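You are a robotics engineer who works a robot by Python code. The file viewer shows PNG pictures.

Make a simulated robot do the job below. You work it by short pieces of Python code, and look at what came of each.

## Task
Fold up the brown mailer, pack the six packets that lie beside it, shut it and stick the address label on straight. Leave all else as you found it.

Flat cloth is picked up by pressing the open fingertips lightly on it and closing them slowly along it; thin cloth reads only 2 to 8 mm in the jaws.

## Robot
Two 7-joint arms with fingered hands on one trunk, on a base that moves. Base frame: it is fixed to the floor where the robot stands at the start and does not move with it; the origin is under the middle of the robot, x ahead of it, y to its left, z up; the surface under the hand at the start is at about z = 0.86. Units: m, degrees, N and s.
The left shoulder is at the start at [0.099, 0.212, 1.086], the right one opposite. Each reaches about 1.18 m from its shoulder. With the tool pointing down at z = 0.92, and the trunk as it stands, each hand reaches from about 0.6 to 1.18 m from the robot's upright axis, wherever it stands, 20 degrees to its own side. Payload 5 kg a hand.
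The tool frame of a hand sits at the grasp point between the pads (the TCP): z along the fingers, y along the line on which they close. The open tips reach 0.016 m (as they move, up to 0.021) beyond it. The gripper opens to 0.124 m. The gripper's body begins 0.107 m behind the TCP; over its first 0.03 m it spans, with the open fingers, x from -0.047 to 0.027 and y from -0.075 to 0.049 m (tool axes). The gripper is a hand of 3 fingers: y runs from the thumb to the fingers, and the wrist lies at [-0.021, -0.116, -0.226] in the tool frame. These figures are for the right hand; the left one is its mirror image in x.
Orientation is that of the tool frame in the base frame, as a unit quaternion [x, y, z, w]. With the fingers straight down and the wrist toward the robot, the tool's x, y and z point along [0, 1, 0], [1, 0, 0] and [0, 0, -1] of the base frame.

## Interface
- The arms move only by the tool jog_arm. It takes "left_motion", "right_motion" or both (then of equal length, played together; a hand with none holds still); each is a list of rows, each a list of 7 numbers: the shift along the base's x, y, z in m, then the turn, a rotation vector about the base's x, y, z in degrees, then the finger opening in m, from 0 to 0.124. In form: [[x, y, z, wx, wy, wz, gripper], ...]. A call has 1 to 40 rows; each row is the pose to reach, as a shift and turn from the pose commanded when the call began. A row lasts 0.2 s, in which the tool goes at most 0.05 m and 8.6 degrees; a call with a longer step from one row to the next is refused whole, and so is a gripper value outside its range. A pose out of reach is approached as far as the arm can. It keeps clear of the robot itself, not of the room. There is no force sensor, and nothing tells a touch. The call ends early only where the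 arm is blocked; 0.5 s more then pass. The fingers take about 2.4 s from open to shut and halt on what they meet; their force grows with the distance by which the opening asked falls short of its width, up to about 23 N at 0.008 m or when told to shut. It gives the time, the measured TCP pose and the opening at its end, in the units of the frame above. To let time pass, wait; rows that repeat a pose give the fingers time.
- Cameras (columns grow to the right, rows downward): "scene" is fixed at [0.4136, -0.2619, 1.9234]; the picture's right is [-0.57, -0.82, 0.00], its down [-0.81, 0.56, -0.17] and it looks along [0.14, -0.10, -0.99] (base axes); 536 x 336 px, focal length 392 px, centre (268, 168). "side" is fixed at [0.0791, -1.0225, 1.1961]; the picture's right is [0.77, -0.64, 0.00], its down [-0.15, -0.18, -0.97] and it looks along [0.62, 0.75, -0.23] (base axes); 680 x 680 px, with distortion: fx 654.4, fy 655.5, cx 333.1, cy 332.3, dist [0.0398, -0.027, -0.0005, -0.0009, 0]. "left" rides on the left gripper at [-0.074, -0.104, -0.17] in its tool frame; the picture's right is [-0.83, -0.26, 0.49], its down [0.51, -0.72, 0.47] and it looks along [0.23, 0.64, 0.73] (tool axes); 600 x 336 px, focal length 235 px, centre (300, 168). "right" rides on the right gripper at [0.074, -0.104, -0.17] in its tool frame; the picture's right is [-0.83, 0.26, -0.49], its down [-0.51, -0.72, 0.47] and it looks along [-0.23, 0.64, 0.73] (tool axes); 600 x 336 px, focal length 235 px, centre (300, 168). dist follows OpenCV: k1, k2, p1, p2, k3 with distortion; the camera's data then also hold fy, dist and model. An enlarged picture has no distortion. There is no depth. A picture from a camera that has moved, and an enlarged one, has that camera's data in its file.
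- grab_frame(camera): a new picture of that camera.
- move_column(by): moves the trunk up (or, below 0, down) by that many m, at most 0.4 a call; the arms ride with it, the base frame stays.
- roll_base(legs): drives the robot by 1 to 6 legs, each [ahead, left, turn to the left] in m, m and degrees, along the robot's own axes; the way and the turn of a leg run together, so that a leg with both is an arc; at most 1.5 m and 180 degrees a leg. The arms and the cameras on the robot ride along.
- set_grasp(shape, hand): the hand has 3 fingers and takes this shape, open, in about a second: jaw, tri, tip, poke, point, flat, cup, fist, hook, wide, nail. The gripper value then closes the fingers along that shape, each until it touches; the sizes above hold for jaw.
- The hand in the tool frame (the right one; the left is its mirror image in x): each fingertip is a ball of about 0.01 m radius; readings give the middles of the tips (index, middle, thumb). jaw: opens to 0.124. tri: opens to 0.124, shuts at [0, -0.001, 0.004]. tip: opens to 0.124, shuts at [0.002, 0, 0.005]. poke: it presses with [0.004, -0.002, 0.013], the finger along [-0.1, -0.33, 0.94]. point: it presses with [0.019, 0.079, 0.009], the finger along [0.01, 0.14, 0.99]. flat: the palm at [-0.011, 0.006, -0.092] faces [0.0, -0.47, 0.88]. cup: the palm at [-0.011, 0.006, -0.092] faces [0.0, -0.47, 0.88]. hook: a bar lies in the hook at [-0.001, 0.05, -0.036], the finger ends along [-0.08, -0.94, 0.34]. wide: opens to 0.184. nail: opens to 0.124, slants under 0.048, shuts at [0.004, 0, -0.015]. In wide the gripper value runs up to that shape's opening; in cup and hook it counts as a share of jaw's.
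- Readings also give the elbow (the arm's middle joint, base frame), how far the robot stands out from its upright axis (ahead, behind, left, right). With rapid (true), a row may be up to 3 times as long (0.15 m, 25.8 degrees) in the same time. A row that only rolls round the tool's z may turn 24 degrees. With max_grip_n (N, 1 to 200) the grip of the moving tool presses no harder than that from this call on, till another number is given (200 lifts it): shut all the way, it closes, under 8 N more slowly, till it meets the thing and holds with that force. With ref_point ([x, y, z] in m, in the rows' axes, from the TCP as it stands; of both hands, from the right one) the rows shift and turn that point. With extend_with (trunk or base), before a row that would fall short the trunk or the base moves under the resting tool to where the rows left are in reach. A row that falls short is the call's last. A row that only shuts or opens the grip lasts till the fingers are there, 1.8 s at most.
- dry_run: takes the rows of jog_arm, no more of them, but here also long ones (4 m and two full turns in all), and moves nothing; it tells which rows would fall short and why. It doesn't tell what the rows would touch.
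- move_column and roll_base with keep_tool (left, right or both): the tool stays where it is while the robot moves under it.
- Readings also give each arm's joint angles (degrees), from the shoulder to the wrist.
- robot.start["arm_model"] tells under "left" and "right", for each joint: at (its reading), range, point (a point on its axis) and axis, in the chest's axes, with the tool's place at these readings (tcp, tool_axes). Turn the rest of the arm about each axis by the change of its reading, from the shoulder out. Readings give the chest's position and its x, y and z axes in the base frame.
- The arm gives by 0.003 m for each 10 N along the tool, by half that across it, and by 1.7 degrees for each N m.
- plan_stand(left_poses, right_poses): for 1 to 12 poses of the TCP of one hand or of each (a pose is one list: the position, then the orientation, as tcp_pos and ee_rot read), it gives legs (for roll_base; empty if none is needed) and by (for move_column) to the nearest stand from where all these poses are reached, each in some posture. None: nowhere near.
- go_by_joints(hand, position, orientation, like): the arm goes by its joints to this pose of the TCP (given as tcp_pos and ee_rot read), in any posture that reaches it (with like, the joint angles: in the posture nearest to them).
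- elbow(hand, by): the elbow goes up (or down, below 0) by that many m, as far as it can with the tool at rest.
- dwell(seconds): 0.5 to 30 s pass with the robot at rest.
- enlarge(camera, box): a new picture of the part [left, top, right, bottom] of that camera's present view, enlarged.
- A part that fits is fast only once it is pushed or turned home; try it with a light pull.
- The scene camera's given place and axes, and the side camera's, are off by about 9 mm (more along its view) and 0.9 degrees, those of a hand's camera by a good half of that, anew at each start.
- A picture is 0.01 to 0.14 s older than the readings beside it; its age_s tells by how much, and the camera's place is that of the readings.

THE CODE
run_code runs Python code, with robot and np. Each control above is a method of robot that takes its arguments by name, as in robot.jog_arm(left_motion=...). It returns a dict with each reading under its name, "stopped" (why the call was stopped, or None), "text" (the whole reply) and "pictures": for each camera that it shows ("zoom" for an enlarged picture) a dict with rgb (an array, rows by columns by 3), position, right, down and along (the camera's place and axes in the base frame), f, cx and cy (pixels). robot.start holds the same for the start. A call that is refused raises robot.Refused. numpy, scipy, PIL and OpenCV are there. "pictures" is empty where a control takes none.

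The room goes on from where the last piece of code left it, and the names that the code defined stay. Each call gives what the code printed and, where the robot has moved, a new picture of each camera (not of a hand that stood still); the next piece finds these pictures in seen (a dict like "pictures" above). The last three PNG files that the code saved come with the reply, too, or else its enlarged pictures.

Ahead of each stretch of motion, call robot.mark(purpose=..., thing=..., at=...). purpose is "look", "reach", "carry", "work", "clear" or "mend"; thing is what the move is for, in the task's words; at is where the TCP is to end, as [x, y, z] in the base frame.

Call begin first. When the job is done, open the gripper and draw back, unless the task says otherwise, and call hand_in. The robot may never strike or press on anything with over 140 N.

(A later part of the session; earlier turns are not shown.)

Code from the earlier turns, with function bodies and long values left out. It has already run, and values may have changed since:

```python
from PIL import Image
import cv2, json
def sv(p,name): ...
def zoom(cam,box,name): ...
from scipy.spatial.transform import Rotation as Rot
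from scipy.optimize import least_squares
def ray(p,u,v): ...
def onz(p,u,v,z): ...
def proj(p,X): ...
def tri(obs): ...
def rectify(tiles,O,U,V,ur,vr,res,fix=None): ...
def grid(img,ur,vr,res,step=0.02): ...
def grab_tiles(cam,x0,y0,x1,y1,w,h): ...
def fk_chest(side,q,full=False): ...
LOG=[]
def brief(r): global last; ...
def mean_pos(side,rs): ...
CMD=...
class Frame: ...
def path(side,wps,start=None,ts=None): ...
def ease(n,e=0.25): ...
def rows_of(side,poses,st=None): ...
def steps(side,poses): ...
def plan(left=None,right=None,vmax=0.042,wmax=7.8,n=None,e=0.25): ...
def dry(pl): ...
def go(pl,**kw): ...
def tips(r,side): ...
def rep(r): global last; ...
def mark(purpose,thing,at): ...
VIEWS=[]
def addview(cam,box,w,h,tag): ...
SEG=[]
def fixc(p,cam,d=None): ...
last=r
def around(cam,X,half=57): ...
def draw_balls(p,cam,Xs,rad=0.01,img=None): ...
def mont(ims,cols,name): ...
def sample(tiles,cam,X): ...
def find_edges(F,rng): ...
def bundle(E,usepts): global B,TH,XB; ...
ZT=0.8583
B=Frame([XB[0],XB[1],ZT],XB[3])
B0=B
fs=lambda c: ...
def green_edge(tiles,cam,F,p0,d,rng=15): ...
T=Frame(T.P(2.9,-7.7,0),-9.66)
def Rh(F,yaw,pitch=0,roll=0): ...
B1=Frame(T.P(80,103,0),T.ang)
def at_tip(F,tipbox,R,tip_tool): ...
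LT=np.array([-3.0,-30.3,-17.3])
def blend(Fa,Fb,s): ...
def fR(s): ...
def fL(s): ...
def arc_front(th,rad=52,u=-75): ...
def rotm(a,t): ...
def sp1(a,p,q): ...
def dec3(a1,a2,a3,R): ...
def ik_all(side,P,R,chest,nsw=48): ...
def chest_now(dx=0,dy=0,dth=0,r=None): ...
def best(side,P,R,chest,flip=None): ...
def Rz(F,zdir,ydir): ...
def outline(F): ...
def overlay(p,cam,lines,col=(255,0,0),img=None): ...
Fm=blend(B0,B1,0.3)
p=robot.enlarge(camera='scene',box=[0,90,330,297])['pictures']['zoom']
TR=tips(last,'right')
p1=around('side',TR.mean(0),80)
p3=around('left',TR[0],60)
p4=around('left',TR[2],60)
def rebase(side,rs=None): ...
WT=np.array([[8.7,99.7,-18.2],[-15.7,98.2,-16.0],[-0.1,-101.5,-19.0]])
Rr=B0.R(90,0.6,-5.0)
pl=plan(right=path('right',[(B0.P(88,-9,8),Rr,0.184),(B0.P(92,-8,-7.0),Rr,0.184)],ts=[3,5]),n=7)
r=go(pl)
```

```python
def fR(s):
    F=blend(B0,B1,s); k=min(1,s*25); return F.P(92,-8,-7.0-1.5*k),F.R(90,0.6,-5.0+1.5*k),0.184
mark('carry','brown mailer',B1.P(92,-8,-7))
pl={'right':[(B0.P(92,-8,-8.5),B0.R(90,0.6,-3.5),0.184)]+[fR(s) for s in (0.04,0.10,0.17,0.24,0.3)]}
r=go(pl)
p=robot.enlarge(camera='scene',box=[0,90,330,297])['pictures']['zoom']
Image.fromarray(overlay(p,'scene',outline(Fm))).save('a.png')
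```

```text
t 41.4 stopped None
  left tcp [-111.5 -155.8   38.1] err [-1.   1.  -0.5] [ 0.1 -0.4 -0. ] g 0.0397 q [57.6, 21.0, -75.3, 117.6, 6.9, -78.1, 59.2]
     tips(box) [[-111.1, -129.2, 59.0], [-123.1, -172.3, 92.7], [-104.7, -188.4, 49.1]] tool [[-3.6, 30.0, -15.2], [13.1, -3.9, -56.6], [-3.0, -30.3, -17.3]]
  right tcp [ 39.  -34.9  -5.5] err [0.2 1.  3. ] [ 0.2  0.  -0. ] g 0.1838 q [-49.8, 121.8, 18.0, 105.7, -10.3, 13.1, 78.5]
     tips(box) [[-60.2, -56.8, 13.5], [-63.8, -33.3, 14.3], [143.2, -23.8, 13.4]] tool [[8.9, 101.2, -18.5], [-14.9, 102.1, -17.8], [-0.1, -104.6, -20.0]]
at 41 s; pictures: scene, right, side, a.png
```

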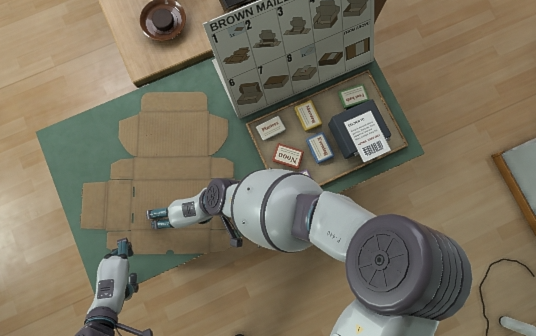

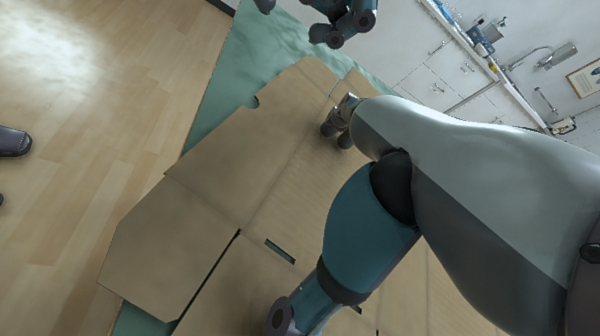

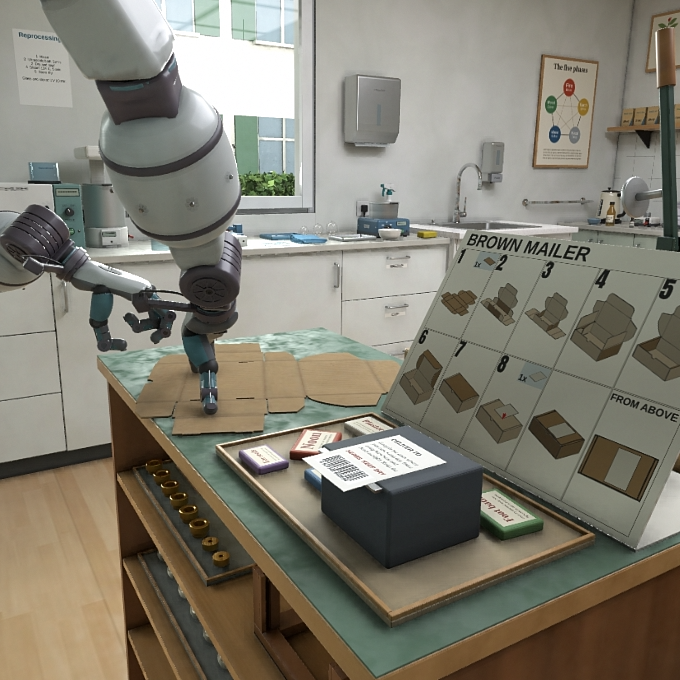

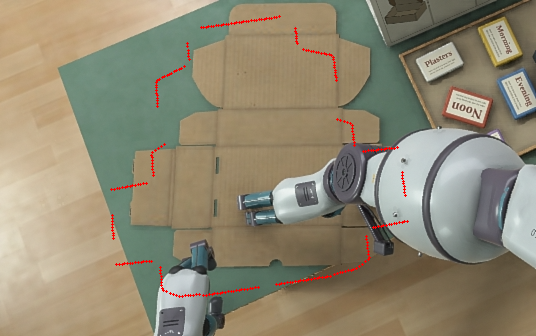

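```python
def fit_blank(F,views,segs=None,rngs=(12,4,2),verbose=True):
    global VIEWS
    keep=VIEWS; VIEWS=views
    try:
        for rng in rngs:
            E=[e for e in find_edges(F,rng) if segs is None or SEG[e[2]][0] in segs]
            Y=np.array([onz(fixc(p,views[vi]['cam']),*uv,ZT+(3 if top else 1.5)/1000) for vi,p,si,top,uv in E])
            a=np.array([SEG[e[2]][1] for e in E]); t=np.array([SEG[e[2]][2]-SEG[e[2]][1] for e in E]); t/=np.linalg.norm(t,axis=1)[:,None]; n=np.c_[t[:,1],-t[:,0]]
            f=lambda x:((Frame([x[0],x[1],ZT],x[2]).inv(Y)[:,:2]-a*0.9976)*n).sum(1)
            s=least_squares(f,[F.o[0],F.o[1],F.ang],loss='soft_l1',f_scale=0.5,x_scale=[.001,.001,.3]); F=Frame([s.x[0],s.x[1],ZT],s.x[2])
    finally: VIEWS=keep
    if verbose: print('blank at T',T.inv(F.o).round(1),'ang',round(F.ang-T.ang,2),'n',len(E),'med',np.median(np.abs(s.fun)).round(2))
    return F
def view(cam,box,w,h): return dict(cam=cam,tiles=grab_tiles(cam,*box,w,h))
Bn=fit_blank(Frame(B0.P(-21,-8,0),B0.ang),[view('scene',(60,80,280,280),134,84)]); print(B0.inv(Bn.o))
def fkz(r,side):
    P,R=fk_chest(side,r[side+'_joint angles']); return np.array(r['chest position'])+np.array(r['chest axes']).T@P
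for r_ in LOG[-8:]: print(r_['clock'],B0.inv(fkz(r_,'right')).round(1),B0.inv(r_['right_tcp_pos']).round(1),r_['chest position'])
```

```text
blank at T [271.  155.9   0. ] ang -23.5 n 62 med 0.1
[-22.1308  -7.4192   0.    ]
18.9 [49.1 12.6 46.6] [48.6 12.3 46.9] [0.0148, -0.0003, 1.3467]
21.7 [62.  -7.6 19.4] [62.  -7.7 19.5] [0.0149, -0.0004, 1.3466]
24.5 [60.1 -8.5 18.5] [61.9 -8.6 17.9] [0.0147, 0.0005, 1.3477]
34.5 [61.1 -6.7 19.3] [61.4 -7.9 18.7] [0.0148, 0.2292, 1.3475]
36.9 [  8.6 -38.3  18.9] [  8.2 -39.5  18.7] [0.0156, 0.2289, 1.3479]
37.9 [  7.5 -38.4  19.1] [  7.9 -39.7  18.5] [0.0156, 0.2292, 1.3478]
39.8 [91.7 -6.8 -4.9] [91.  -6.9 -4.9] [0.0141, 0.23, 1.3479]
41.4 [ 39.8 -36.   -5.8] [ 39.  -34.9  -5.5] [0.0141, 0.23, 1.3479]
at 41 s; pictures: 204_zoom.png, 205_zoom.png, 206_zoom.png
```

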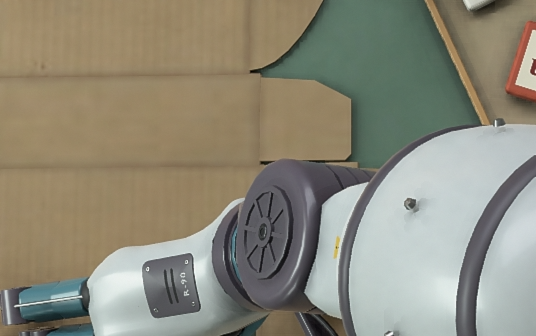

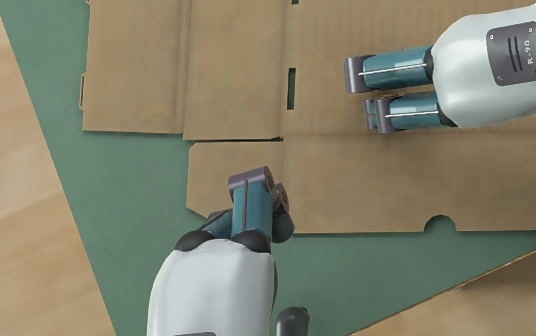

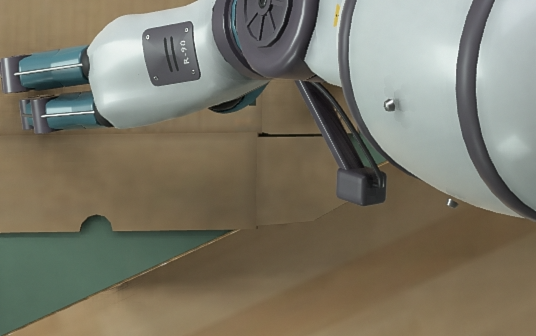

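```python
B=Bn
RT=np.array([-0.1,-102.0,-19.3]); LTo=np.array([0.2,-72,1.9])
def poseR(F,z,uv=(200,-8)): R=F.R(90,4.0,-3.5); return at_tip(F,(*uv,z),R,RT),R,0.184
def poseL(F,z,uv=(-62,-84)): R=F.R(0,3.0,0); return at_tip(F,(*uv,z),R,LTo),R,0.124
pl=plan(right=path('right',[poseR(Bn,22,(172,-14)),poseR(Bn,22,(198,-8)),poseR(Bn,9.5)],ts=[3,7,10]),
        left=path('left',[poseL(Bn,32,(-64,-88)),poseL(Bn,9.5)],ts=[7.5,10]),n=11)
mark('mend','brown mailer',poseL(Bn,9.5)[0])
r=go(pl)
```

```text
t 44.1 stopped None
  left tcp [-60.3 -11.6  18. ] err [1.5 0.6 2.8] [-0.6 -0.1  0.1] g 0.114 q [66.1, 7.4, -73.6, 90.9, 24.5, -69.5, 44.6]
     tips(box) [[-60.1, 56.0, 16.9], [-73.5, -17.9, 74.4], [-60.2, -82.4, 11.9]] tool [[-0.4, 67.5, 3.9], [13.1, -3.9, -56.6], [0.1, -71.0, 3.1]]
  right tcp [96.9 -7.3 -1.9] err [-0.   0.   0.7] [ 0.3 -0.5  0.4] g 0.1834 q [-48.6, 115.0, 18.1, 105.0, -12.0, 12.9, 80.7]
     tips(box) [[-3.0, -18.5, 22.1], [-2.7, 6.0, 23.3], [202.5, -7.4, 11.7]] tool [[8.9, 101.2, -18.5], [-15.6, 100.8, -18.1], [-0.1, -104.6, -20.0]]
at 44 s; pictures: scene, right, left, side
```

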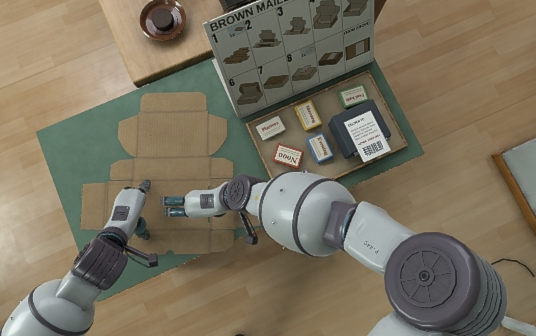

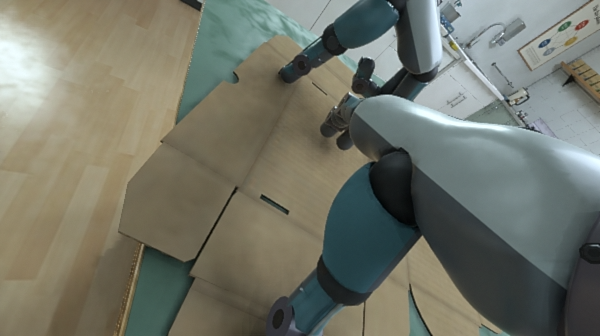

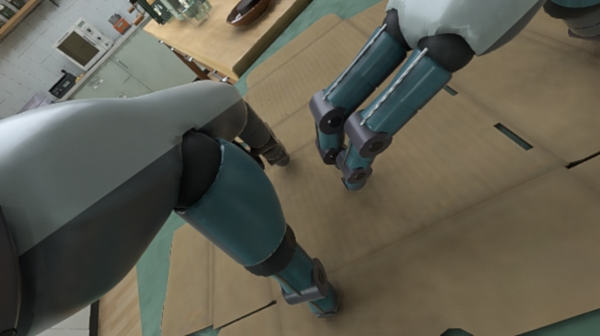

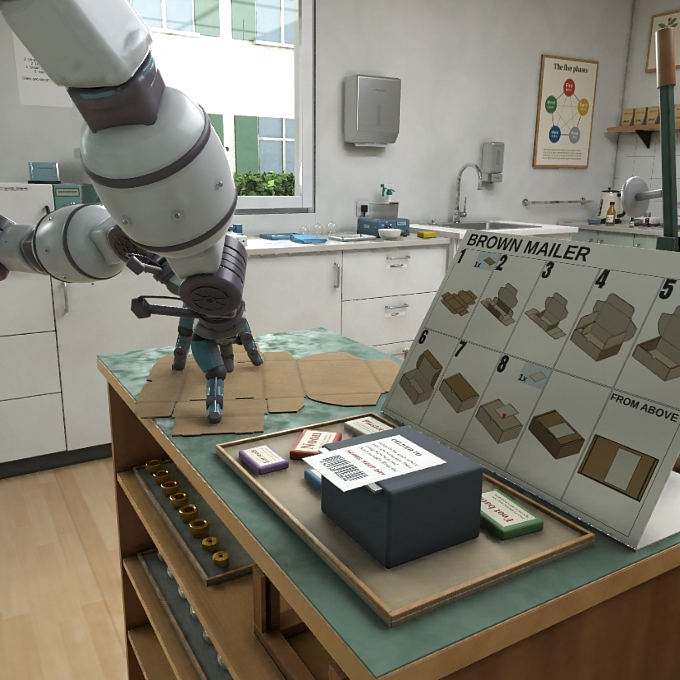

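```python
def poseL(F,z,uv=(-62,-84)): R=F.R(0,5.0,0); return at_tip(F,(*uv,z),R,LTo),R,0.124
ss=(0,0.03,0.09,0.16,0.23,0.29,0.33)
pl={'right':[poseR(blend(Bn,B1,s),8.0) for s in ss],'left':[poseL(blend(Bn,B1,s),9.0) for s in ss]}
mark('carry','brown mailer',poseL(B1,9)[0])
r=go(pl); Fm=blend(Bn,B1,0.33)
p=robot.enlarge(camera='scene',box=[0,90,330,297])['pictures']['zoom']
Image.fromarray(overlay(p,'scene',outline(Fm))).save('a.png')
```

```text
t 46.0 stopped None
  left tcp [-111.   -60.8   21.8] err [-0.6  1.   4.6] [-0.5 -0.3  0.3] g 0.1123 q [63.4, 14.7, -72.6, 101.2, 18.6, -74.3, 52.8]
     tips(box) [[-120.2, 4.3, 21.7], [-123.1, -70.9, 77.9], [-99.5, -130.9, 13.8]] tool [[0.0, 65.6, 5.2], [13.1, -3.9, -56.6], [-1.6, -71.4, 2.5]]
  right tcp [ 47.9 -34.8  -0.8] err [1.7 0.6 3.3] [ 0.4 -0.8  0. ] g 0.1834 q [-51.2, 120.1, 21.2, 106.4, -11.7, 13.3, 79.1]
     tips(box) [[-49.7, -58.8, 22.7], [-52.7, -34.5, 23.9], [152.6, -21.2, 13.3]] tool [[8.9, 101.2, -18.5], [-15.6, 100.8, -18.1], [-0.1, -104.6, -20.0]]
at 46 s; pictures: scene, right, left, side, a.png
```

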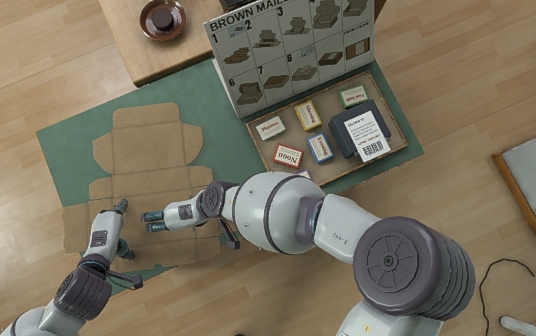

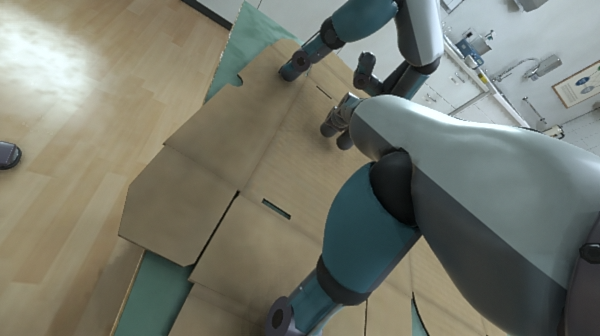

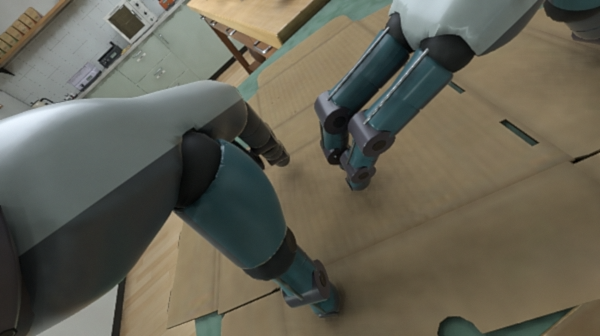

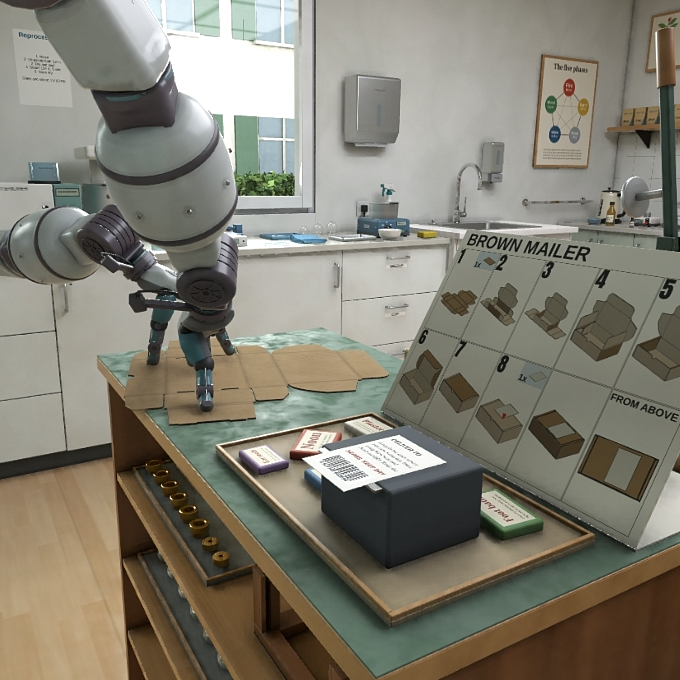

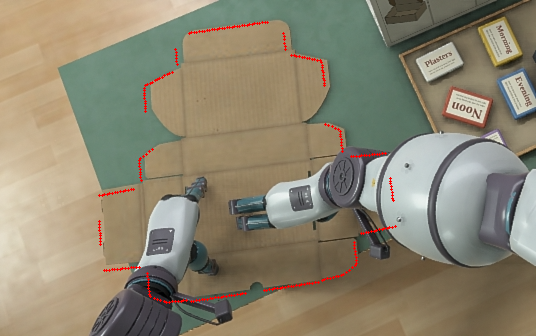

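```python
pl=plan(right=lambda s:poseR(blend(Bn,B1,0.33+0.69*s),8.0),left=lambda s:poseL(blend(Bn,B1,0.33+0.69*s),9.5),vmax=0.018)
r=go(pl)
B=fit_blank(B1,[view('scene',(20,110,240,300),134,84)])
p=robot.enlarge(camera='scene',box=[0,110,330,317])['pictures']['zoom']
Image.fromarray(overlay(p,'scene',outline(B))).save('a.png')
```

```text
t 50.6 stopped None
  left tcp [-208.7 -163.8   23.3] err [-0.1 -0.2  5.6] [-0.3 -0.7  0.5] g 0.1091 q [57.1, 27.0, -68.7, 115.3, 12.5, -84.5, 64.4]
     tips(box) [[-235.9, -103.9, 23.2], [-217.6, -177.0, 79.3], [-180.4, -223.9, 15.0]] tool [[0.0, 65.6, 5.2], [13.1, -3.9, -56.6], [-0.8, -66.8, 3.2]]
  right tcp [-63.4 -93.6  -1. ] err [2.2 0.8 3.1] [ 0.7 -0.9 -0. ] g 0.1832 q [-57.5, 133.1, 28.6, 105.9, -10.8, 15.4, 76.4]
     tips(box) [[-150.7, -143.9, 21.8], [-160.3, -121.4, 23.0], [32.3, -52.3, 13.6]] tool [[8.9, 101.2, -18.5], [-15.6, 100.8, -18.1], [0.2, -103.4, -19.8]]
blank at T [ 85.8 110.    0. ] ang -1.61 n 22 med 0.02
at 51 s; pictures: scene, right, left, side, a.png
```

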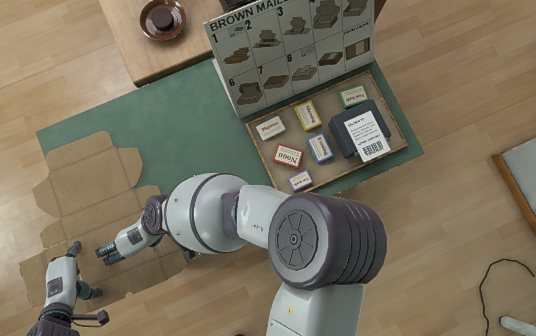

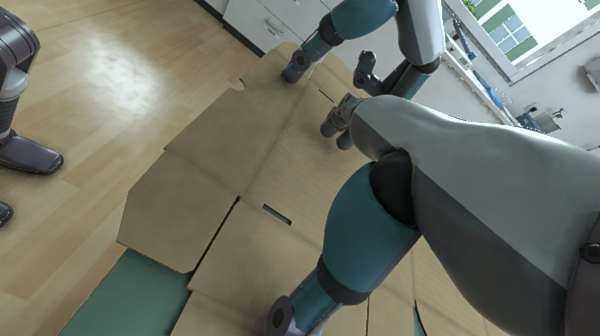

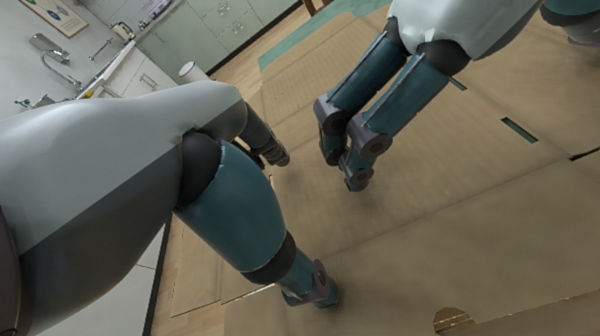

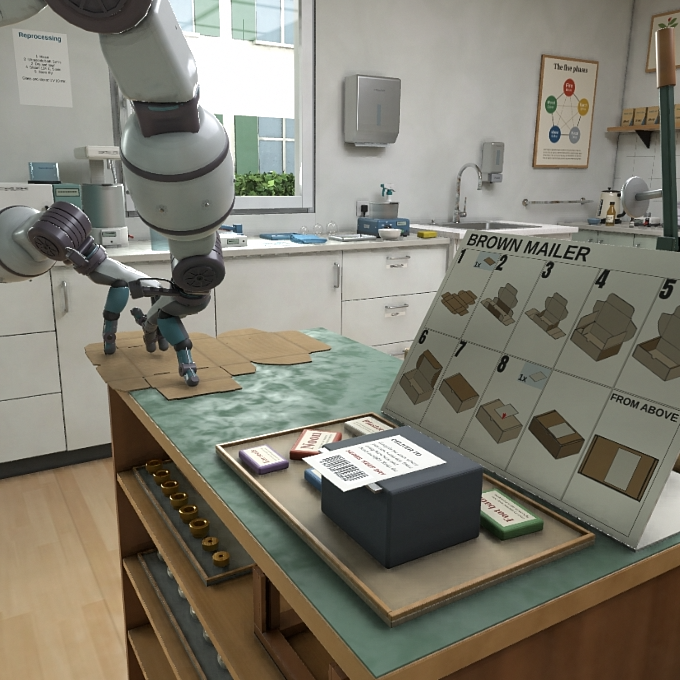

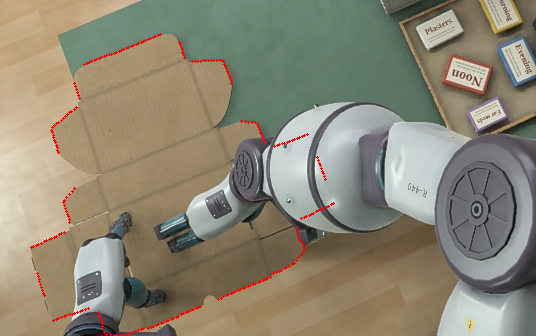

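```python
d=B.M@np.array([-7,-7,0])/1000
Fh=blend(Bn,B1,1.02); Fh=Frame(Fh.o+d,Fh.ang)
r=go({'right':[(CMD['right'][0]+d*k,CMD['right'][1],0.184) for k in (0.5,1)],'left':[(CMD['left'][0]+d*k,CMD['left'][1],0.124) for k in (0.5,1)]})
B=fit_blank(Frame(B.o+d,B.ang),[view('scene',(20,110,240,300),134,84)],rngs=(5,2))
Rr=Fh.R(90,0.4,-2.0); hold=(at_tip(Fh,(200,-8,9.5),Rr,RT),Rr,0.184)
print(B.inv(hold[0]+Rr.apply(np.array([[8.9,101.2,-18.5],[-15.6,100.8,-18.1],RT])/1000)).round(1))
def LF(tip,pitch,g=0.04): R=B.R(0,pitch); return at_tip(B,tip,R,LT),R,g
pl=plan(right=path('right',[hold,hold],ts=[3,12]),
        left=path('left',[(B.P(-64,-25,45),B.R(0,7),0.10),(B.P(-72,-95,52),B.R(0,24),0.055),LF((-75,-153,22),38),LF((-75,-152,-15),38)],ts=[2.5,6,9.5,12]),n=15)
mark('reach','front wall of the mailer',LF((-75,-152,-15),38)[0])
r=go(pl)
```

```text
t 54.0 stopped None
  left tcp [-75.6 -30.1  22.1] err [ 2.1 -0.1  4.4] [-0.9 -0.4  0.4] g 0.1066 q [56.7, 28.0, -68.5, 116.4, 12.6, -84.5, 64.3]
     tips(box) [[-78.5, 35.6, 21.6], [-88.7, -38.7, 78.2], [-73.1, -97.3, 15.3]] tool [[0.0, 65.6, 5.2], [13.1, -3.9, -56.6], [0.5, -67.5, 2.0]]
  right tcp [ 82.3 -17.8  -0.2] err [1.6 1.3 3.9] [ 0.4 -1.   0.1] g 0.1841 q [-57.5, 133.6, 28.6, 106.9, -10.7, 14.1, 76.4]
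     tips(box) [[-17.3, -32.2, 22.8], [-17.9, -7.7, 24.1], [185.9, -13.7, 15.1]] tool [[8.9, 101.2, -18.5], [-15.6, 100.8, -18.1], [-1.2, -102.7, -20.6]]
blank at T [ 78.1 105.5   0. ] ang -1.59 n 22 med 0.03
[[-11.4 -27.7   9.8]
 [-11.9  -3.2  10.3]
 [191.3 -11.4   9.5]]
t 58.5 stopped None
  left tcp [ -76.5 -116.6   -8.4] err [1.5 0.9 1.6] [-0.  -0.1 -0. ] g 0.0406 q [40.8, 37.8, -81.5, 124.7, -43.4, -71.9, 84.5]
     tips(box) [[-72.6, -102.4, 21.9], [-89.7, -154.5, 33.8], [-73.5, -151.8, -14.2]] tool [[-4.0, 29.8, -15.2], [13.1, -3.9, -56.6], [-3.0, -31.4, -17.1]]
  right tcp [ 90.2 -13.1  -5.6] err [0.9 1.5 3.5] [0.6 0.1 0.3] g 0.1838 q [-56.0, 136.7, 26.2, 106.6, -9.9, 14.0, 78.5]
     tips(box) [[-10.4, -27.1, 13.2], [-12.7, -3.2, 15.2], [194.0, -9.6, 13.5]] tool [[8.9, 101.2, -18.5], [-15.1, 102.5, -19.4], [0.0, -103.7, -19.9]]
at 59 s; pictures: scene, right, left, side, 225_zoom.png, 226_zoom.png, 227_zoom.png
```

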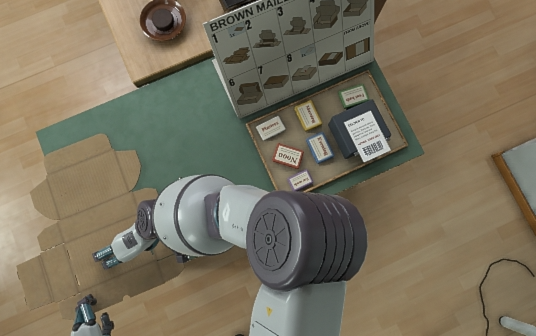

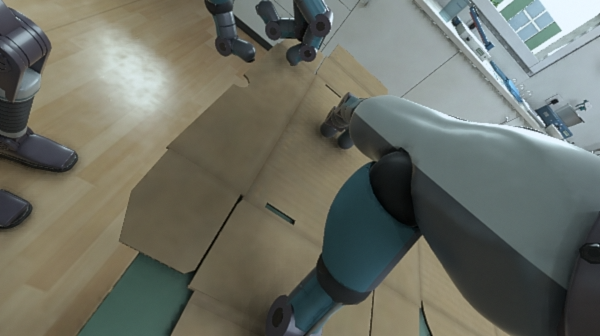

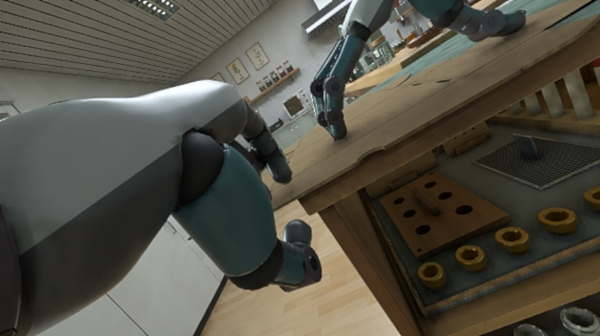

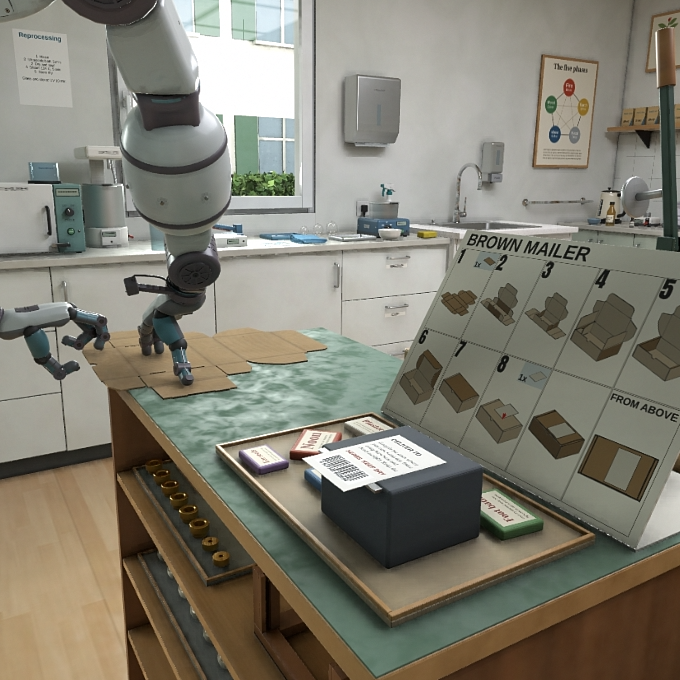

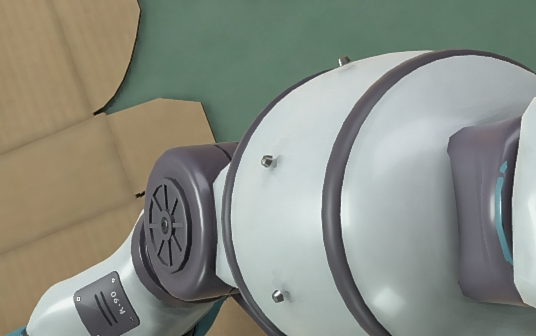

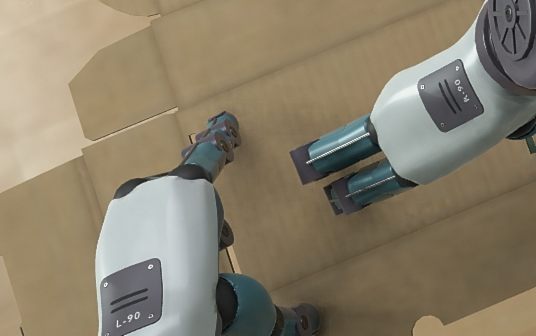

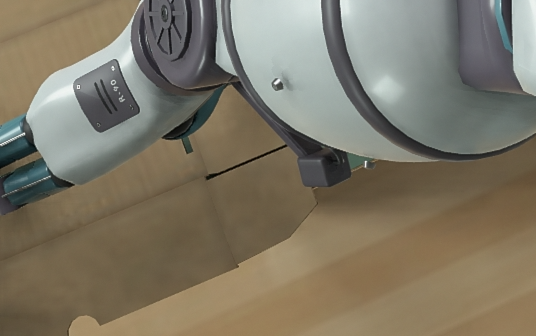

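```python
CMD['left'][0]=CMD['left'][0]+B.M@np.array([0.7,0.5,0.8])/1000
def FW(th,rad=53): return LF(arc_front(th,rad),38-th/3)
pl=plan(left=path('left',[LF((-75,-124,-15),38),FW(5),FW(18),FW(32),FW(45)]),vmax=0.012)
mark('work','front wall of the mailer',FW(108)[0])
r=go(pl)
def shot(cam,X,half,name=None,lines=None):
    p=around(cam,X,half); im=np.asarray(p['rgb']).astype(np.uint8)
    if lines is not None: im=overlay(p,cam,lines)
    if name: Image.fromarray(im).save(name)
    return p
ps=shot('side',B.P(20,-60,30),57,'a.png')
```

```text
t 61.2 stopped None
  left tcp [-78.4 -79.1  25.7] err [-0.4 -1.1 -1.1] [ 0.1 -0.2  0. ] g 0.041 q [49.6, 35.5, -75.8, 126.9, -14.8, -77.5, 73.0]
     tips(box) [[-74.5, -57.7, 51.4], [-91.6, -104.9, 76.2], [-77.0, -114.1, 27.9]] tool [[-4.0, 29.8, -15.2], [13.1, -3.9, -56.6], [-1.4, -31.3, -15.8]]
  right tcp [ 88.3 -12.4  -4.2] err [-0.9  2.1  4.9] [ 0.5  0.6 -0.2] g 0.1836 q [-56.2, 136.1, 26.6, 106.7, -9.8, 13.9, 78.4]
     tips(box) [[-12.2, -25.4, 15.7], [-14.1, -0.4, 16.9], [192.3, -9.9, 13.8]] tool [[8.9, 101.2, -18.5], [-16.2, 102.3, -18.6], [0.0, -103.7, -19.9]]
at 61 s; pictures: scene, left, side, a.png
```

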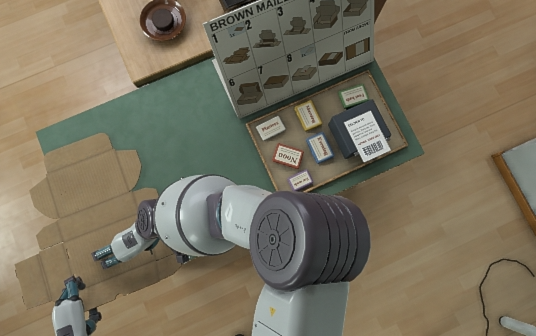

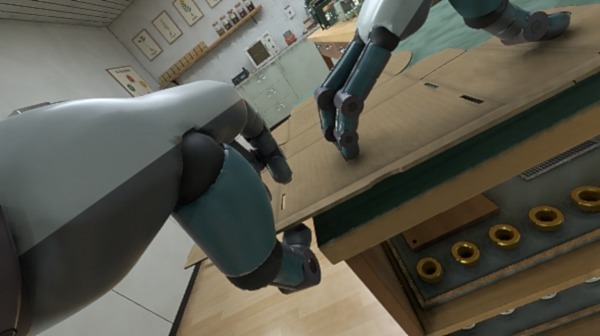

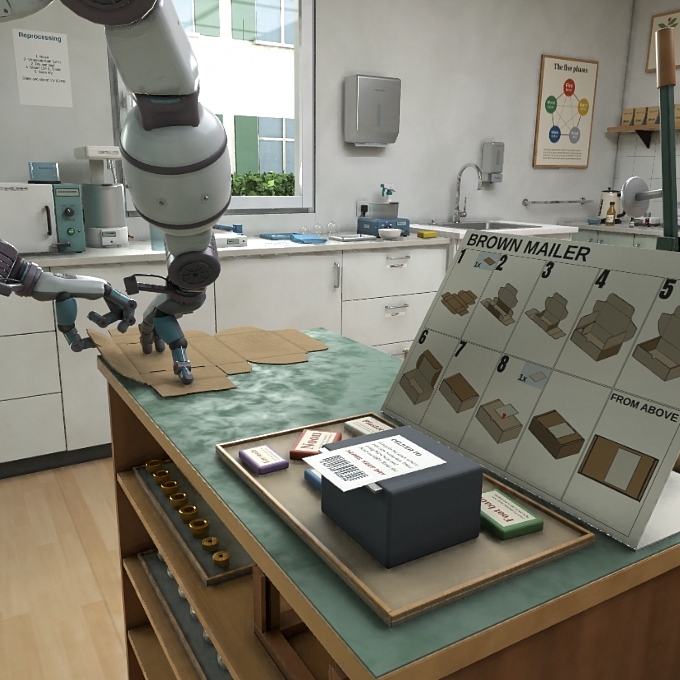

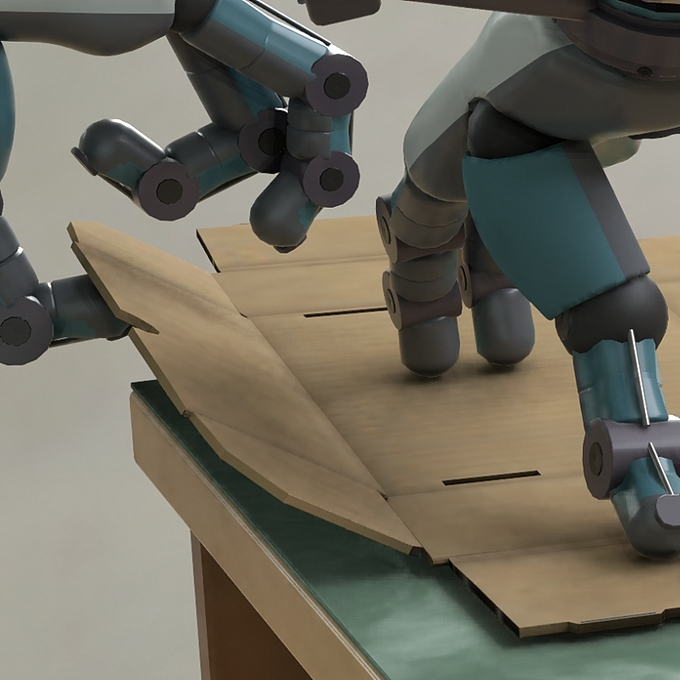

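```python
# hinged model of the blank; flat coordinates in mm, mid-plane at z=1.5
def mir(P): return [(-u,v) for u,v in P][::-1]
PAN={'base':(None,None,None,[(-109.3,-67),(109.3,-67),(109.3,67),(-109.3,67)]),
 'front':('base',(0,-67),(-1,0),[(-106,-67),(-106,-130.7),(-11,-130.7),(-8,-123),(0,-120),(8,-123),(11,-130.7),(106,-130.7),(106,-67)]),
 'back':('base',(0,67),(1,0),[(106,67),(106,130.7),(-106,130.7),(-106,67)]),
 'lid':('back',(0,130.7),(1,0),[(98.3,130.7),(98.3,261.5),(-98.3,261.5),(-98.3,130.7)]),
 'tuck':('lid',(0,261.5),(1,0),[(93.3,261.5),(93.3,297),(87,312),(72,318.3),(-72,318.3),(-87,312),(-93.3,297),(-93.3,261.5)])}
for sd,sg in (('R',1),('L',-1)):
    m=(lambda P:P) if sg>0 else mir
    PAN['fe'+sd]=('front',(106*sg,0),(0,-sg),m([(106,-128.3),(144,-125.7),(168.7,-112.3),(168.7,-74),(165,-70.5),(106,-70.5)]))
    PAN['be'+sd]=('back',(106*sg,0),(0,-sg),m([(106,70.5),(165,70.5),(168.7,74),(168.7,112.3),(144,125.7),(106,128.3)]))
    PAN['out'+sd]=('base',(109.3*sg,0),(0,-sg),m([(109.3,-68.3),(172.8,-68.3),(172.8,68.3),(109.3,68.3)]))
    PAN['top'+sd]=('out'+sd,(172.8*sg,0),(0,-sg),m([(172.8,-64.3),(179.2,-64),(179.2,64),(172.8,64.3)]))
    PAN['in'+sd]=('top'+sd,(179.2*sg,0),(0,-sg),m([(179.2,-64),(241,-61.2),(241,-48),(244,-46),(244,-24),(241,-22),(241,22),(244,24),(244,46),(241,48),(241,61.2),(179.2,64)]))
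    PAN['dust'+sd]=('lid',(98.3*sg,0),(0,-sg),m([(98.3,133.5),(112,137),(126,148),(140,166),(152.2,188.5),(152.2,235.5),(98.3,254.5)]))
ANG={k:0.0 for k in PAN}
def pan_T(name,ang,tilt=None):
    par,h,a,_=PAN[name]
    if par is None:
        if tilt is None: return np.eye(3),np.zeros(3)
        return Rot.from_rotvec(np.radians(tilt[3:])).as_matrix(),np.array(tilt[:3],float)
    R,t=pan_T(par,ang,tilt); h=np.r_[h,1.5]; Ri=rotm(np.r_[a,0.],np.radians(ang.get(name,0)))
    return R@Ri,R@(h-Ri@h)+t
def pan_pt(name,uv,ang,z=3,tilt=None):
    R,t=pan_T(name,ang,tilt); uv=np.atleast_2d(uv); return np.c_[uv,np.full(len(uv),z)]@R.T+t
SLOTS=[[(sg*100.5,s2*21.5),(sg*105,s2*21.5),(sg*105,s2*49),(sg*100.5,s2*49),(sg*100.5,s2*21.5)] for sg in(1,-1) for s2 in (1,-1)]
def model(F,ang,tilt=None,names=None,z=3):
    L=[F.P(pan_pt(k,v[3]+v[3][:1],ang,z,tilt)) for k,v in PAN.items() if names is None or k in names]
    return L+([F.P(pan_pt('base',s,ang,3,tilt)) for s in SLOTS] if names is None or 'base' in names else [])
def fit_pts(F,obs,free,ang,tilt_sd=None):
    # obs: (cam,pic,panel,(u,v),z,(px,py))
    def f(x):
        a=dict(ang); a.update(zip(free,x[:len(free)])); tl=x[len(free):] if tilt_sd is not None else None; out=[]
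        for cam,p,n,uv,z,px in obs:
            q=fixc(p,cam); X=F.P(pan_pt(n,uv,a,z,tl))[0]; out+=list((proj(q,X)[0]-px)*((X-q['position'])@q['along'])/p['f']*1000)
        return np.r_[out,tl/np.array(tilt_sd)] if tl is not None else np.array(out)
    s=least_squares(f,np.r_[[ang[k] for k in free],np.zeros(6 if tilt_sd is not None else 0)]); a=dict(ang); a.update(zip(free,s.x))
    print({k:round(float(a[k]),1) for k in free},'tilt',s.x[len(free):].round(1),'res',s.fun[:2*len(obs)].round(1)); return a,(s.x[len(free):] if tilt_sd is not None else None)
obs=[('side',ps,'base',(-102.7,-49),3,(305,316)),('side',ps,'base',(102.7,-49),3,(443,483)),('side',ps,'base',(102.7,-21.5),3,(539,473)),('side',ps,'base',(106,-69),3,(387,496)),('side',ps,'base',(-106,-69),3,(243,315)),
     ('side',ps,'front',(106,-130.7),3,(186,411)),('side',ps,'front',(0,-120),3,(158,331))]
a,tl=fit_pts(B,obs,['front'],ANG,[5,5,10,10,10,3])
Image.fromarray(overlay(ps,'side',model(B,a,tl))).save('a.png')
```

```text
{'front': 29.6} tilt [-1.   2.   3.3 -1.2  0.9 -0.9] res [ 0.1 -0.8  1.3  0.3  0.6  0.2 -1.9 -0.4 -0.2  0.6  0.1 -0.3 -0.1  0.4]
at 61 s; pictures: a.png
```

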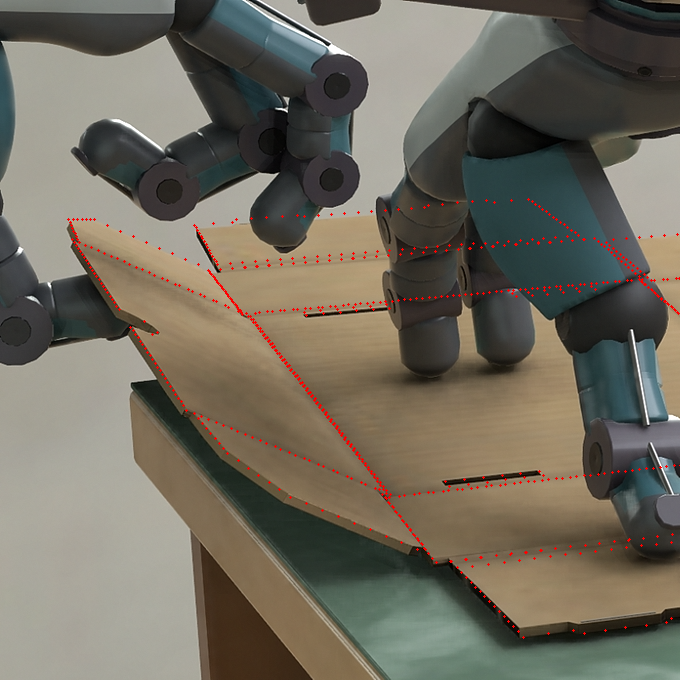

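```python
Rr=Fh.R(90,-0.1,-2.0); hold=(at_tip(Fh,(200,-8,8.2),Rr,RT),Rr,0.184)
pl=plan(right=path('right',[hold,hold],ts=[2,8]),left=path('left',[FW(50,54),FW(65,54),FW(80,54),FW(95,54)],ts=[2,4,6,8]),vmax=0.012)
r=go(pl)
ps=shot('side',B.P(20,-60,30),57)
Image.fromarray(overlay(ps,'side',model(B,dict(ANG,front=90)))).save('a.png')
```

```text
t 63.0 stopped None
  left tcp [-78.4 -42.5  42. ] err [-0.4 -0.8 -0.4] [-0.1 -0.4  0.4] g 0.0411 q [57.6, 31.1, -69.6, 121.2, 12.4, -84.2, 64.7]
     tips(box) [[-74.7, -14.5, 60.4], [-91.8, -52.6, 97.8], [-75.3, -75.8, 56.1]] tool [[-4.0, 29.8, -15.2], [13.1, -3.9, -56.6], [-3.0, -31.6, -17.6]]
  right tcp [ 88.2 -12.   -6.4] err [-1.2  2.5  4.9] [ 0.4  0.8 -0.3] g 0.1838 q [-56.3, 136.6, 26.4, 106.4, -9.7, 13.7, 78.6]
     tips(box) [[-12.4, -24.8, 12.9], [-14.2, 0.3, 14.1], [192.1, -9.7, 12.3]] tool [[8.9, 101.2, -18.5], [-16.2, 102.3, -18.6], [0.0, -103.7, -19.9]]
at 63 s; pictures: scene, left, side, a.png
```

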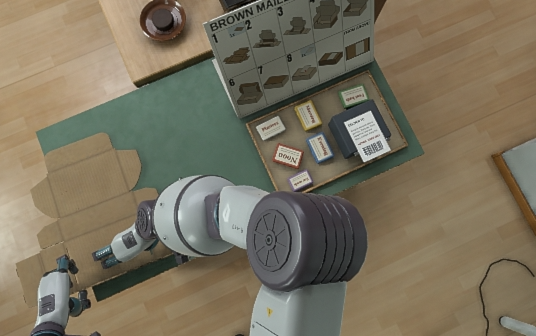

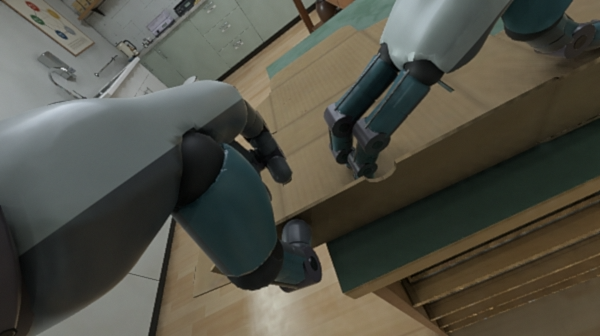

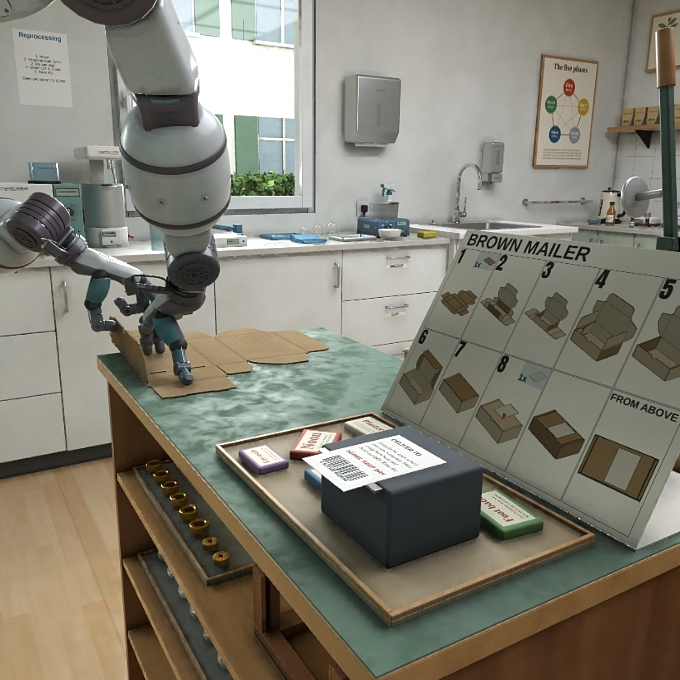

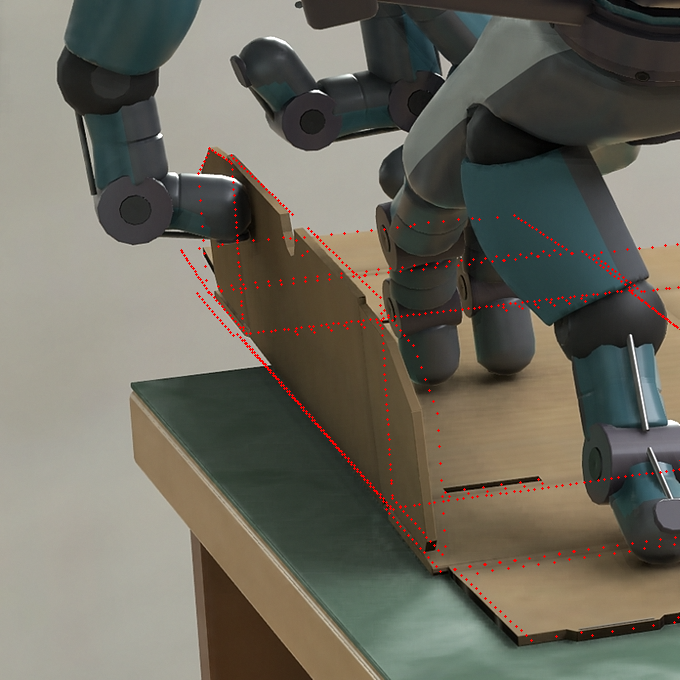

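```python
r=go(plan(left=path('left',[FW(106,53),FW(117,52)]),vmax=0.01))
ps0=shot('side',B.P(20,-60,30),57)
mark('clear','front wall of the mailer',LF((-75,-112,62),5)[0])
r=go(plan(left=path('left',[LF((-75,-80,58),3),LF((-75,-112,56),5)]),vmax=0.02))
ps=shot('side',B.P(20,-60,30),57)
mont([overlay(ps0,'side',model(B,dict(ANG,front=112),names=['front','feR','feL'])),overlay(ps,'side',model(B,dict(ANG,front=90),names=['front','feR','feL']))],2,'a.png')
```

```text
t 64.0 stopped None
  left tcp [-77.6 -25.4  35.9] err [ 0.4 -1.8  0.7] [-0.3 -0.1  0.2] g 0.0408 q [60.0, 28.7, -67.5, 115.7, 21.8, -85.9, 60.9]
     tips(box) [[-73.8, 4.7, 50.4], [-90.8, -28.1, 92.5], [-74.6, -56.1, 52.5]] tool [[-4.0, 29.8, -15.2], [13.1, -3.9, -56.6], [-2.9, -31.1, -15.9]]
  right tcp [ 87.9 -11.7  -6.5] err [-1.6  2.8  4.8] [ 0.4  0.9 -0.3] g 0.1839 q [-56.4, 136.6, 26.5, 106.3, -9.6, 13.8, 78.6]
     tips(box) [[-12.2, -23.3, 13.6], [-14.6, 0.6, 14.2], [191.3, -8.4, 12.4]] tool [[7.8, 100.6, -19.1], [-16.2, 102.3, -18.6], [-1.0, -103.2, -20.3]]
t 65.3 stopped None
  left tcp [-79.1 -79.5  41.4] err [-1.1  0.8 -0. ] [-0.1 -0.   0.2] g 0.0406 q [56.3, 32.6, -70.5, 125.6, 12.2, -87.1, 65.9]
     tips(box) [[-75.2, -51.1, 59.1], [-92.2, -88.3, 97.5], [-75.1, -110.7, 55.9]] tool [[-4.0, 29.8, -15.2], [13.1, -3.9, -56.6], [-3.9, -29.8, -17.1]]
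  right tcp [ 88.1 -11.6  -6.4] err [-1.4  2.8  4.9] [ 0.4  0.9 -0.3] g 0.1839 q [-56.4, 136.6, 26.4, 106.4, -9.7, 13.7, 78.6]
     tips(box) [[-12.0, -24.4, 14.2], [-14.0, -0.5, 13.3], [192.0, -9.0, 12.2]] tool [[8.9, 100.7, -19.6], [-15.0, 101.9, -17.7], [-0.3, -103.7, -20.0]]
at 65 s; pictures: scene, left, side, a.png
```

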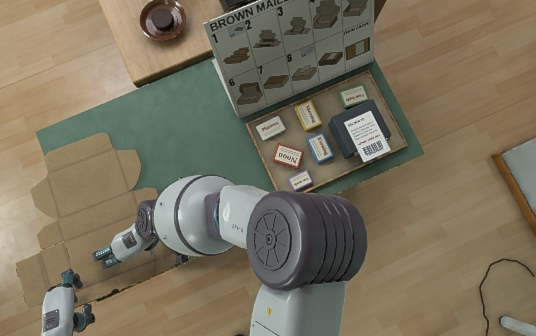

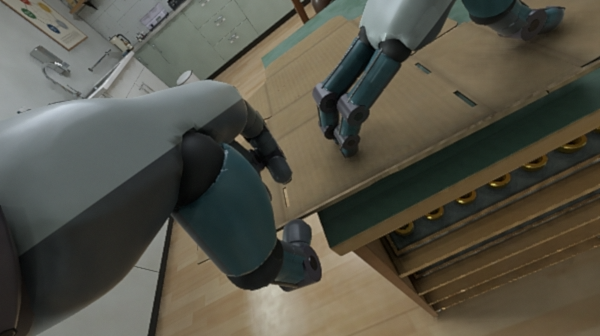

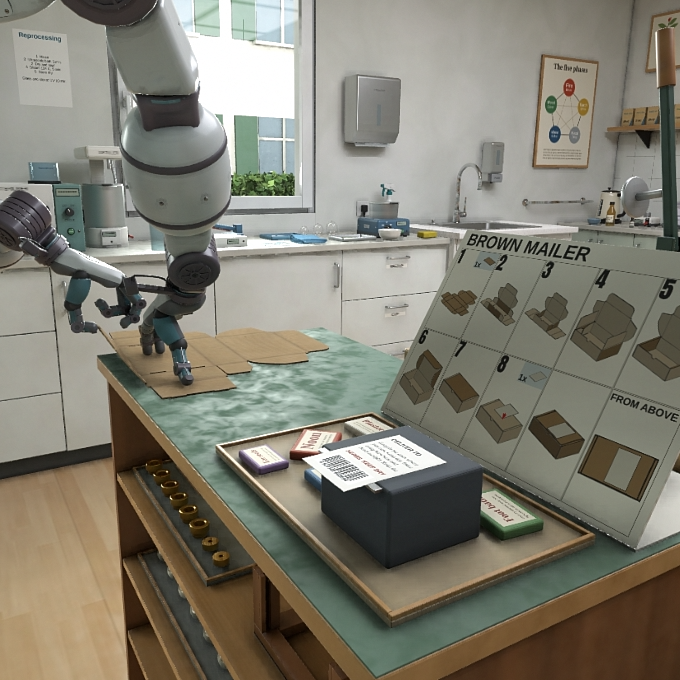

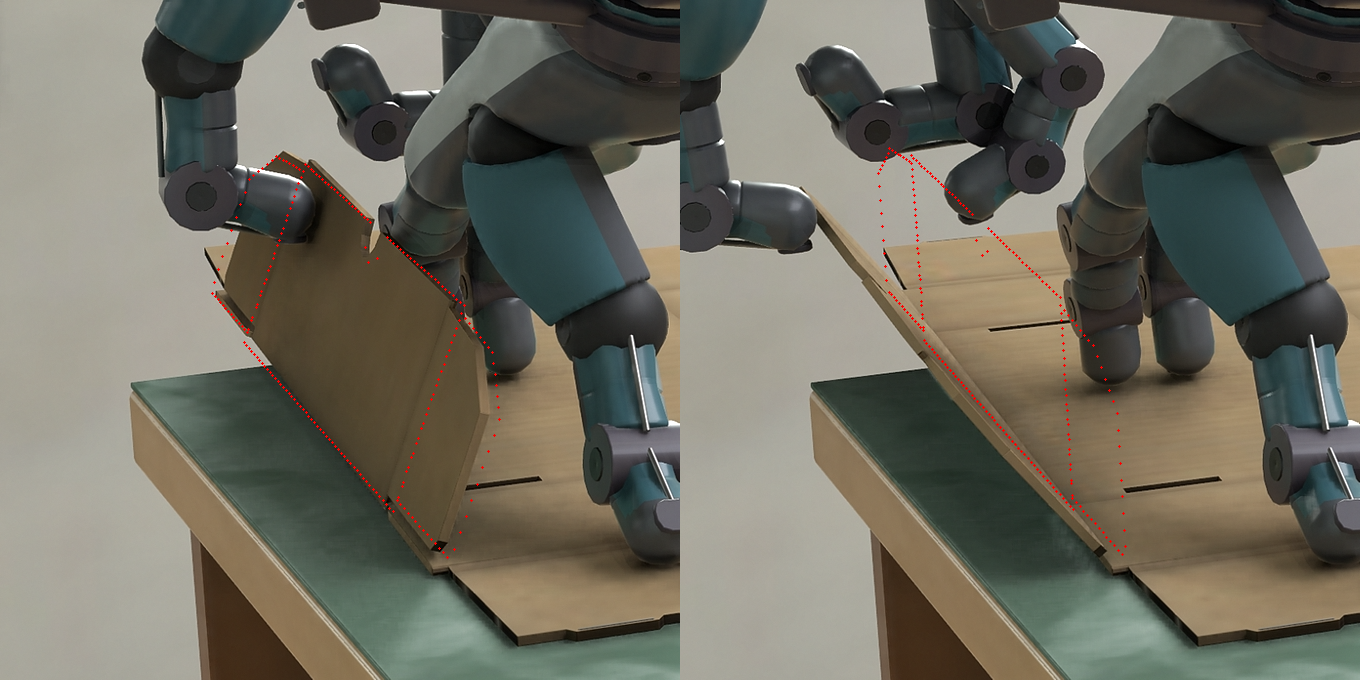

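```python
B=fit_blank(B,[view('scene',(20,110,240,300),134,84)],segs=[4,5,6,7,8,9,10,11,12],rngs=(5,2))
TL=tips(last,'left')
p1=around('right',TL[2],60); p2=around('scene',B.P(0,-90,30),60); p3=around('left',TL[2],80); p4=around('side',B.P(0,-90,30),57)
nm=['front','feR','feL']
ims=[]
for p,c in ((p1,'right'),(p2,'scene'),(p3,'left')):
    im=overlay(p,c,model(B,dict(ANG,front=50),names=nm)); ims.append(overlay(p,c,model(B,dict(ANG,front=60),names=nm),(0,0,255),im))
mont(ims,2,'a.png')
```

```text
blank at T [ 76.3 108.3   0. ] ang -2.76 n 22 med 0.02
at 65 s; pictures: a.png
```

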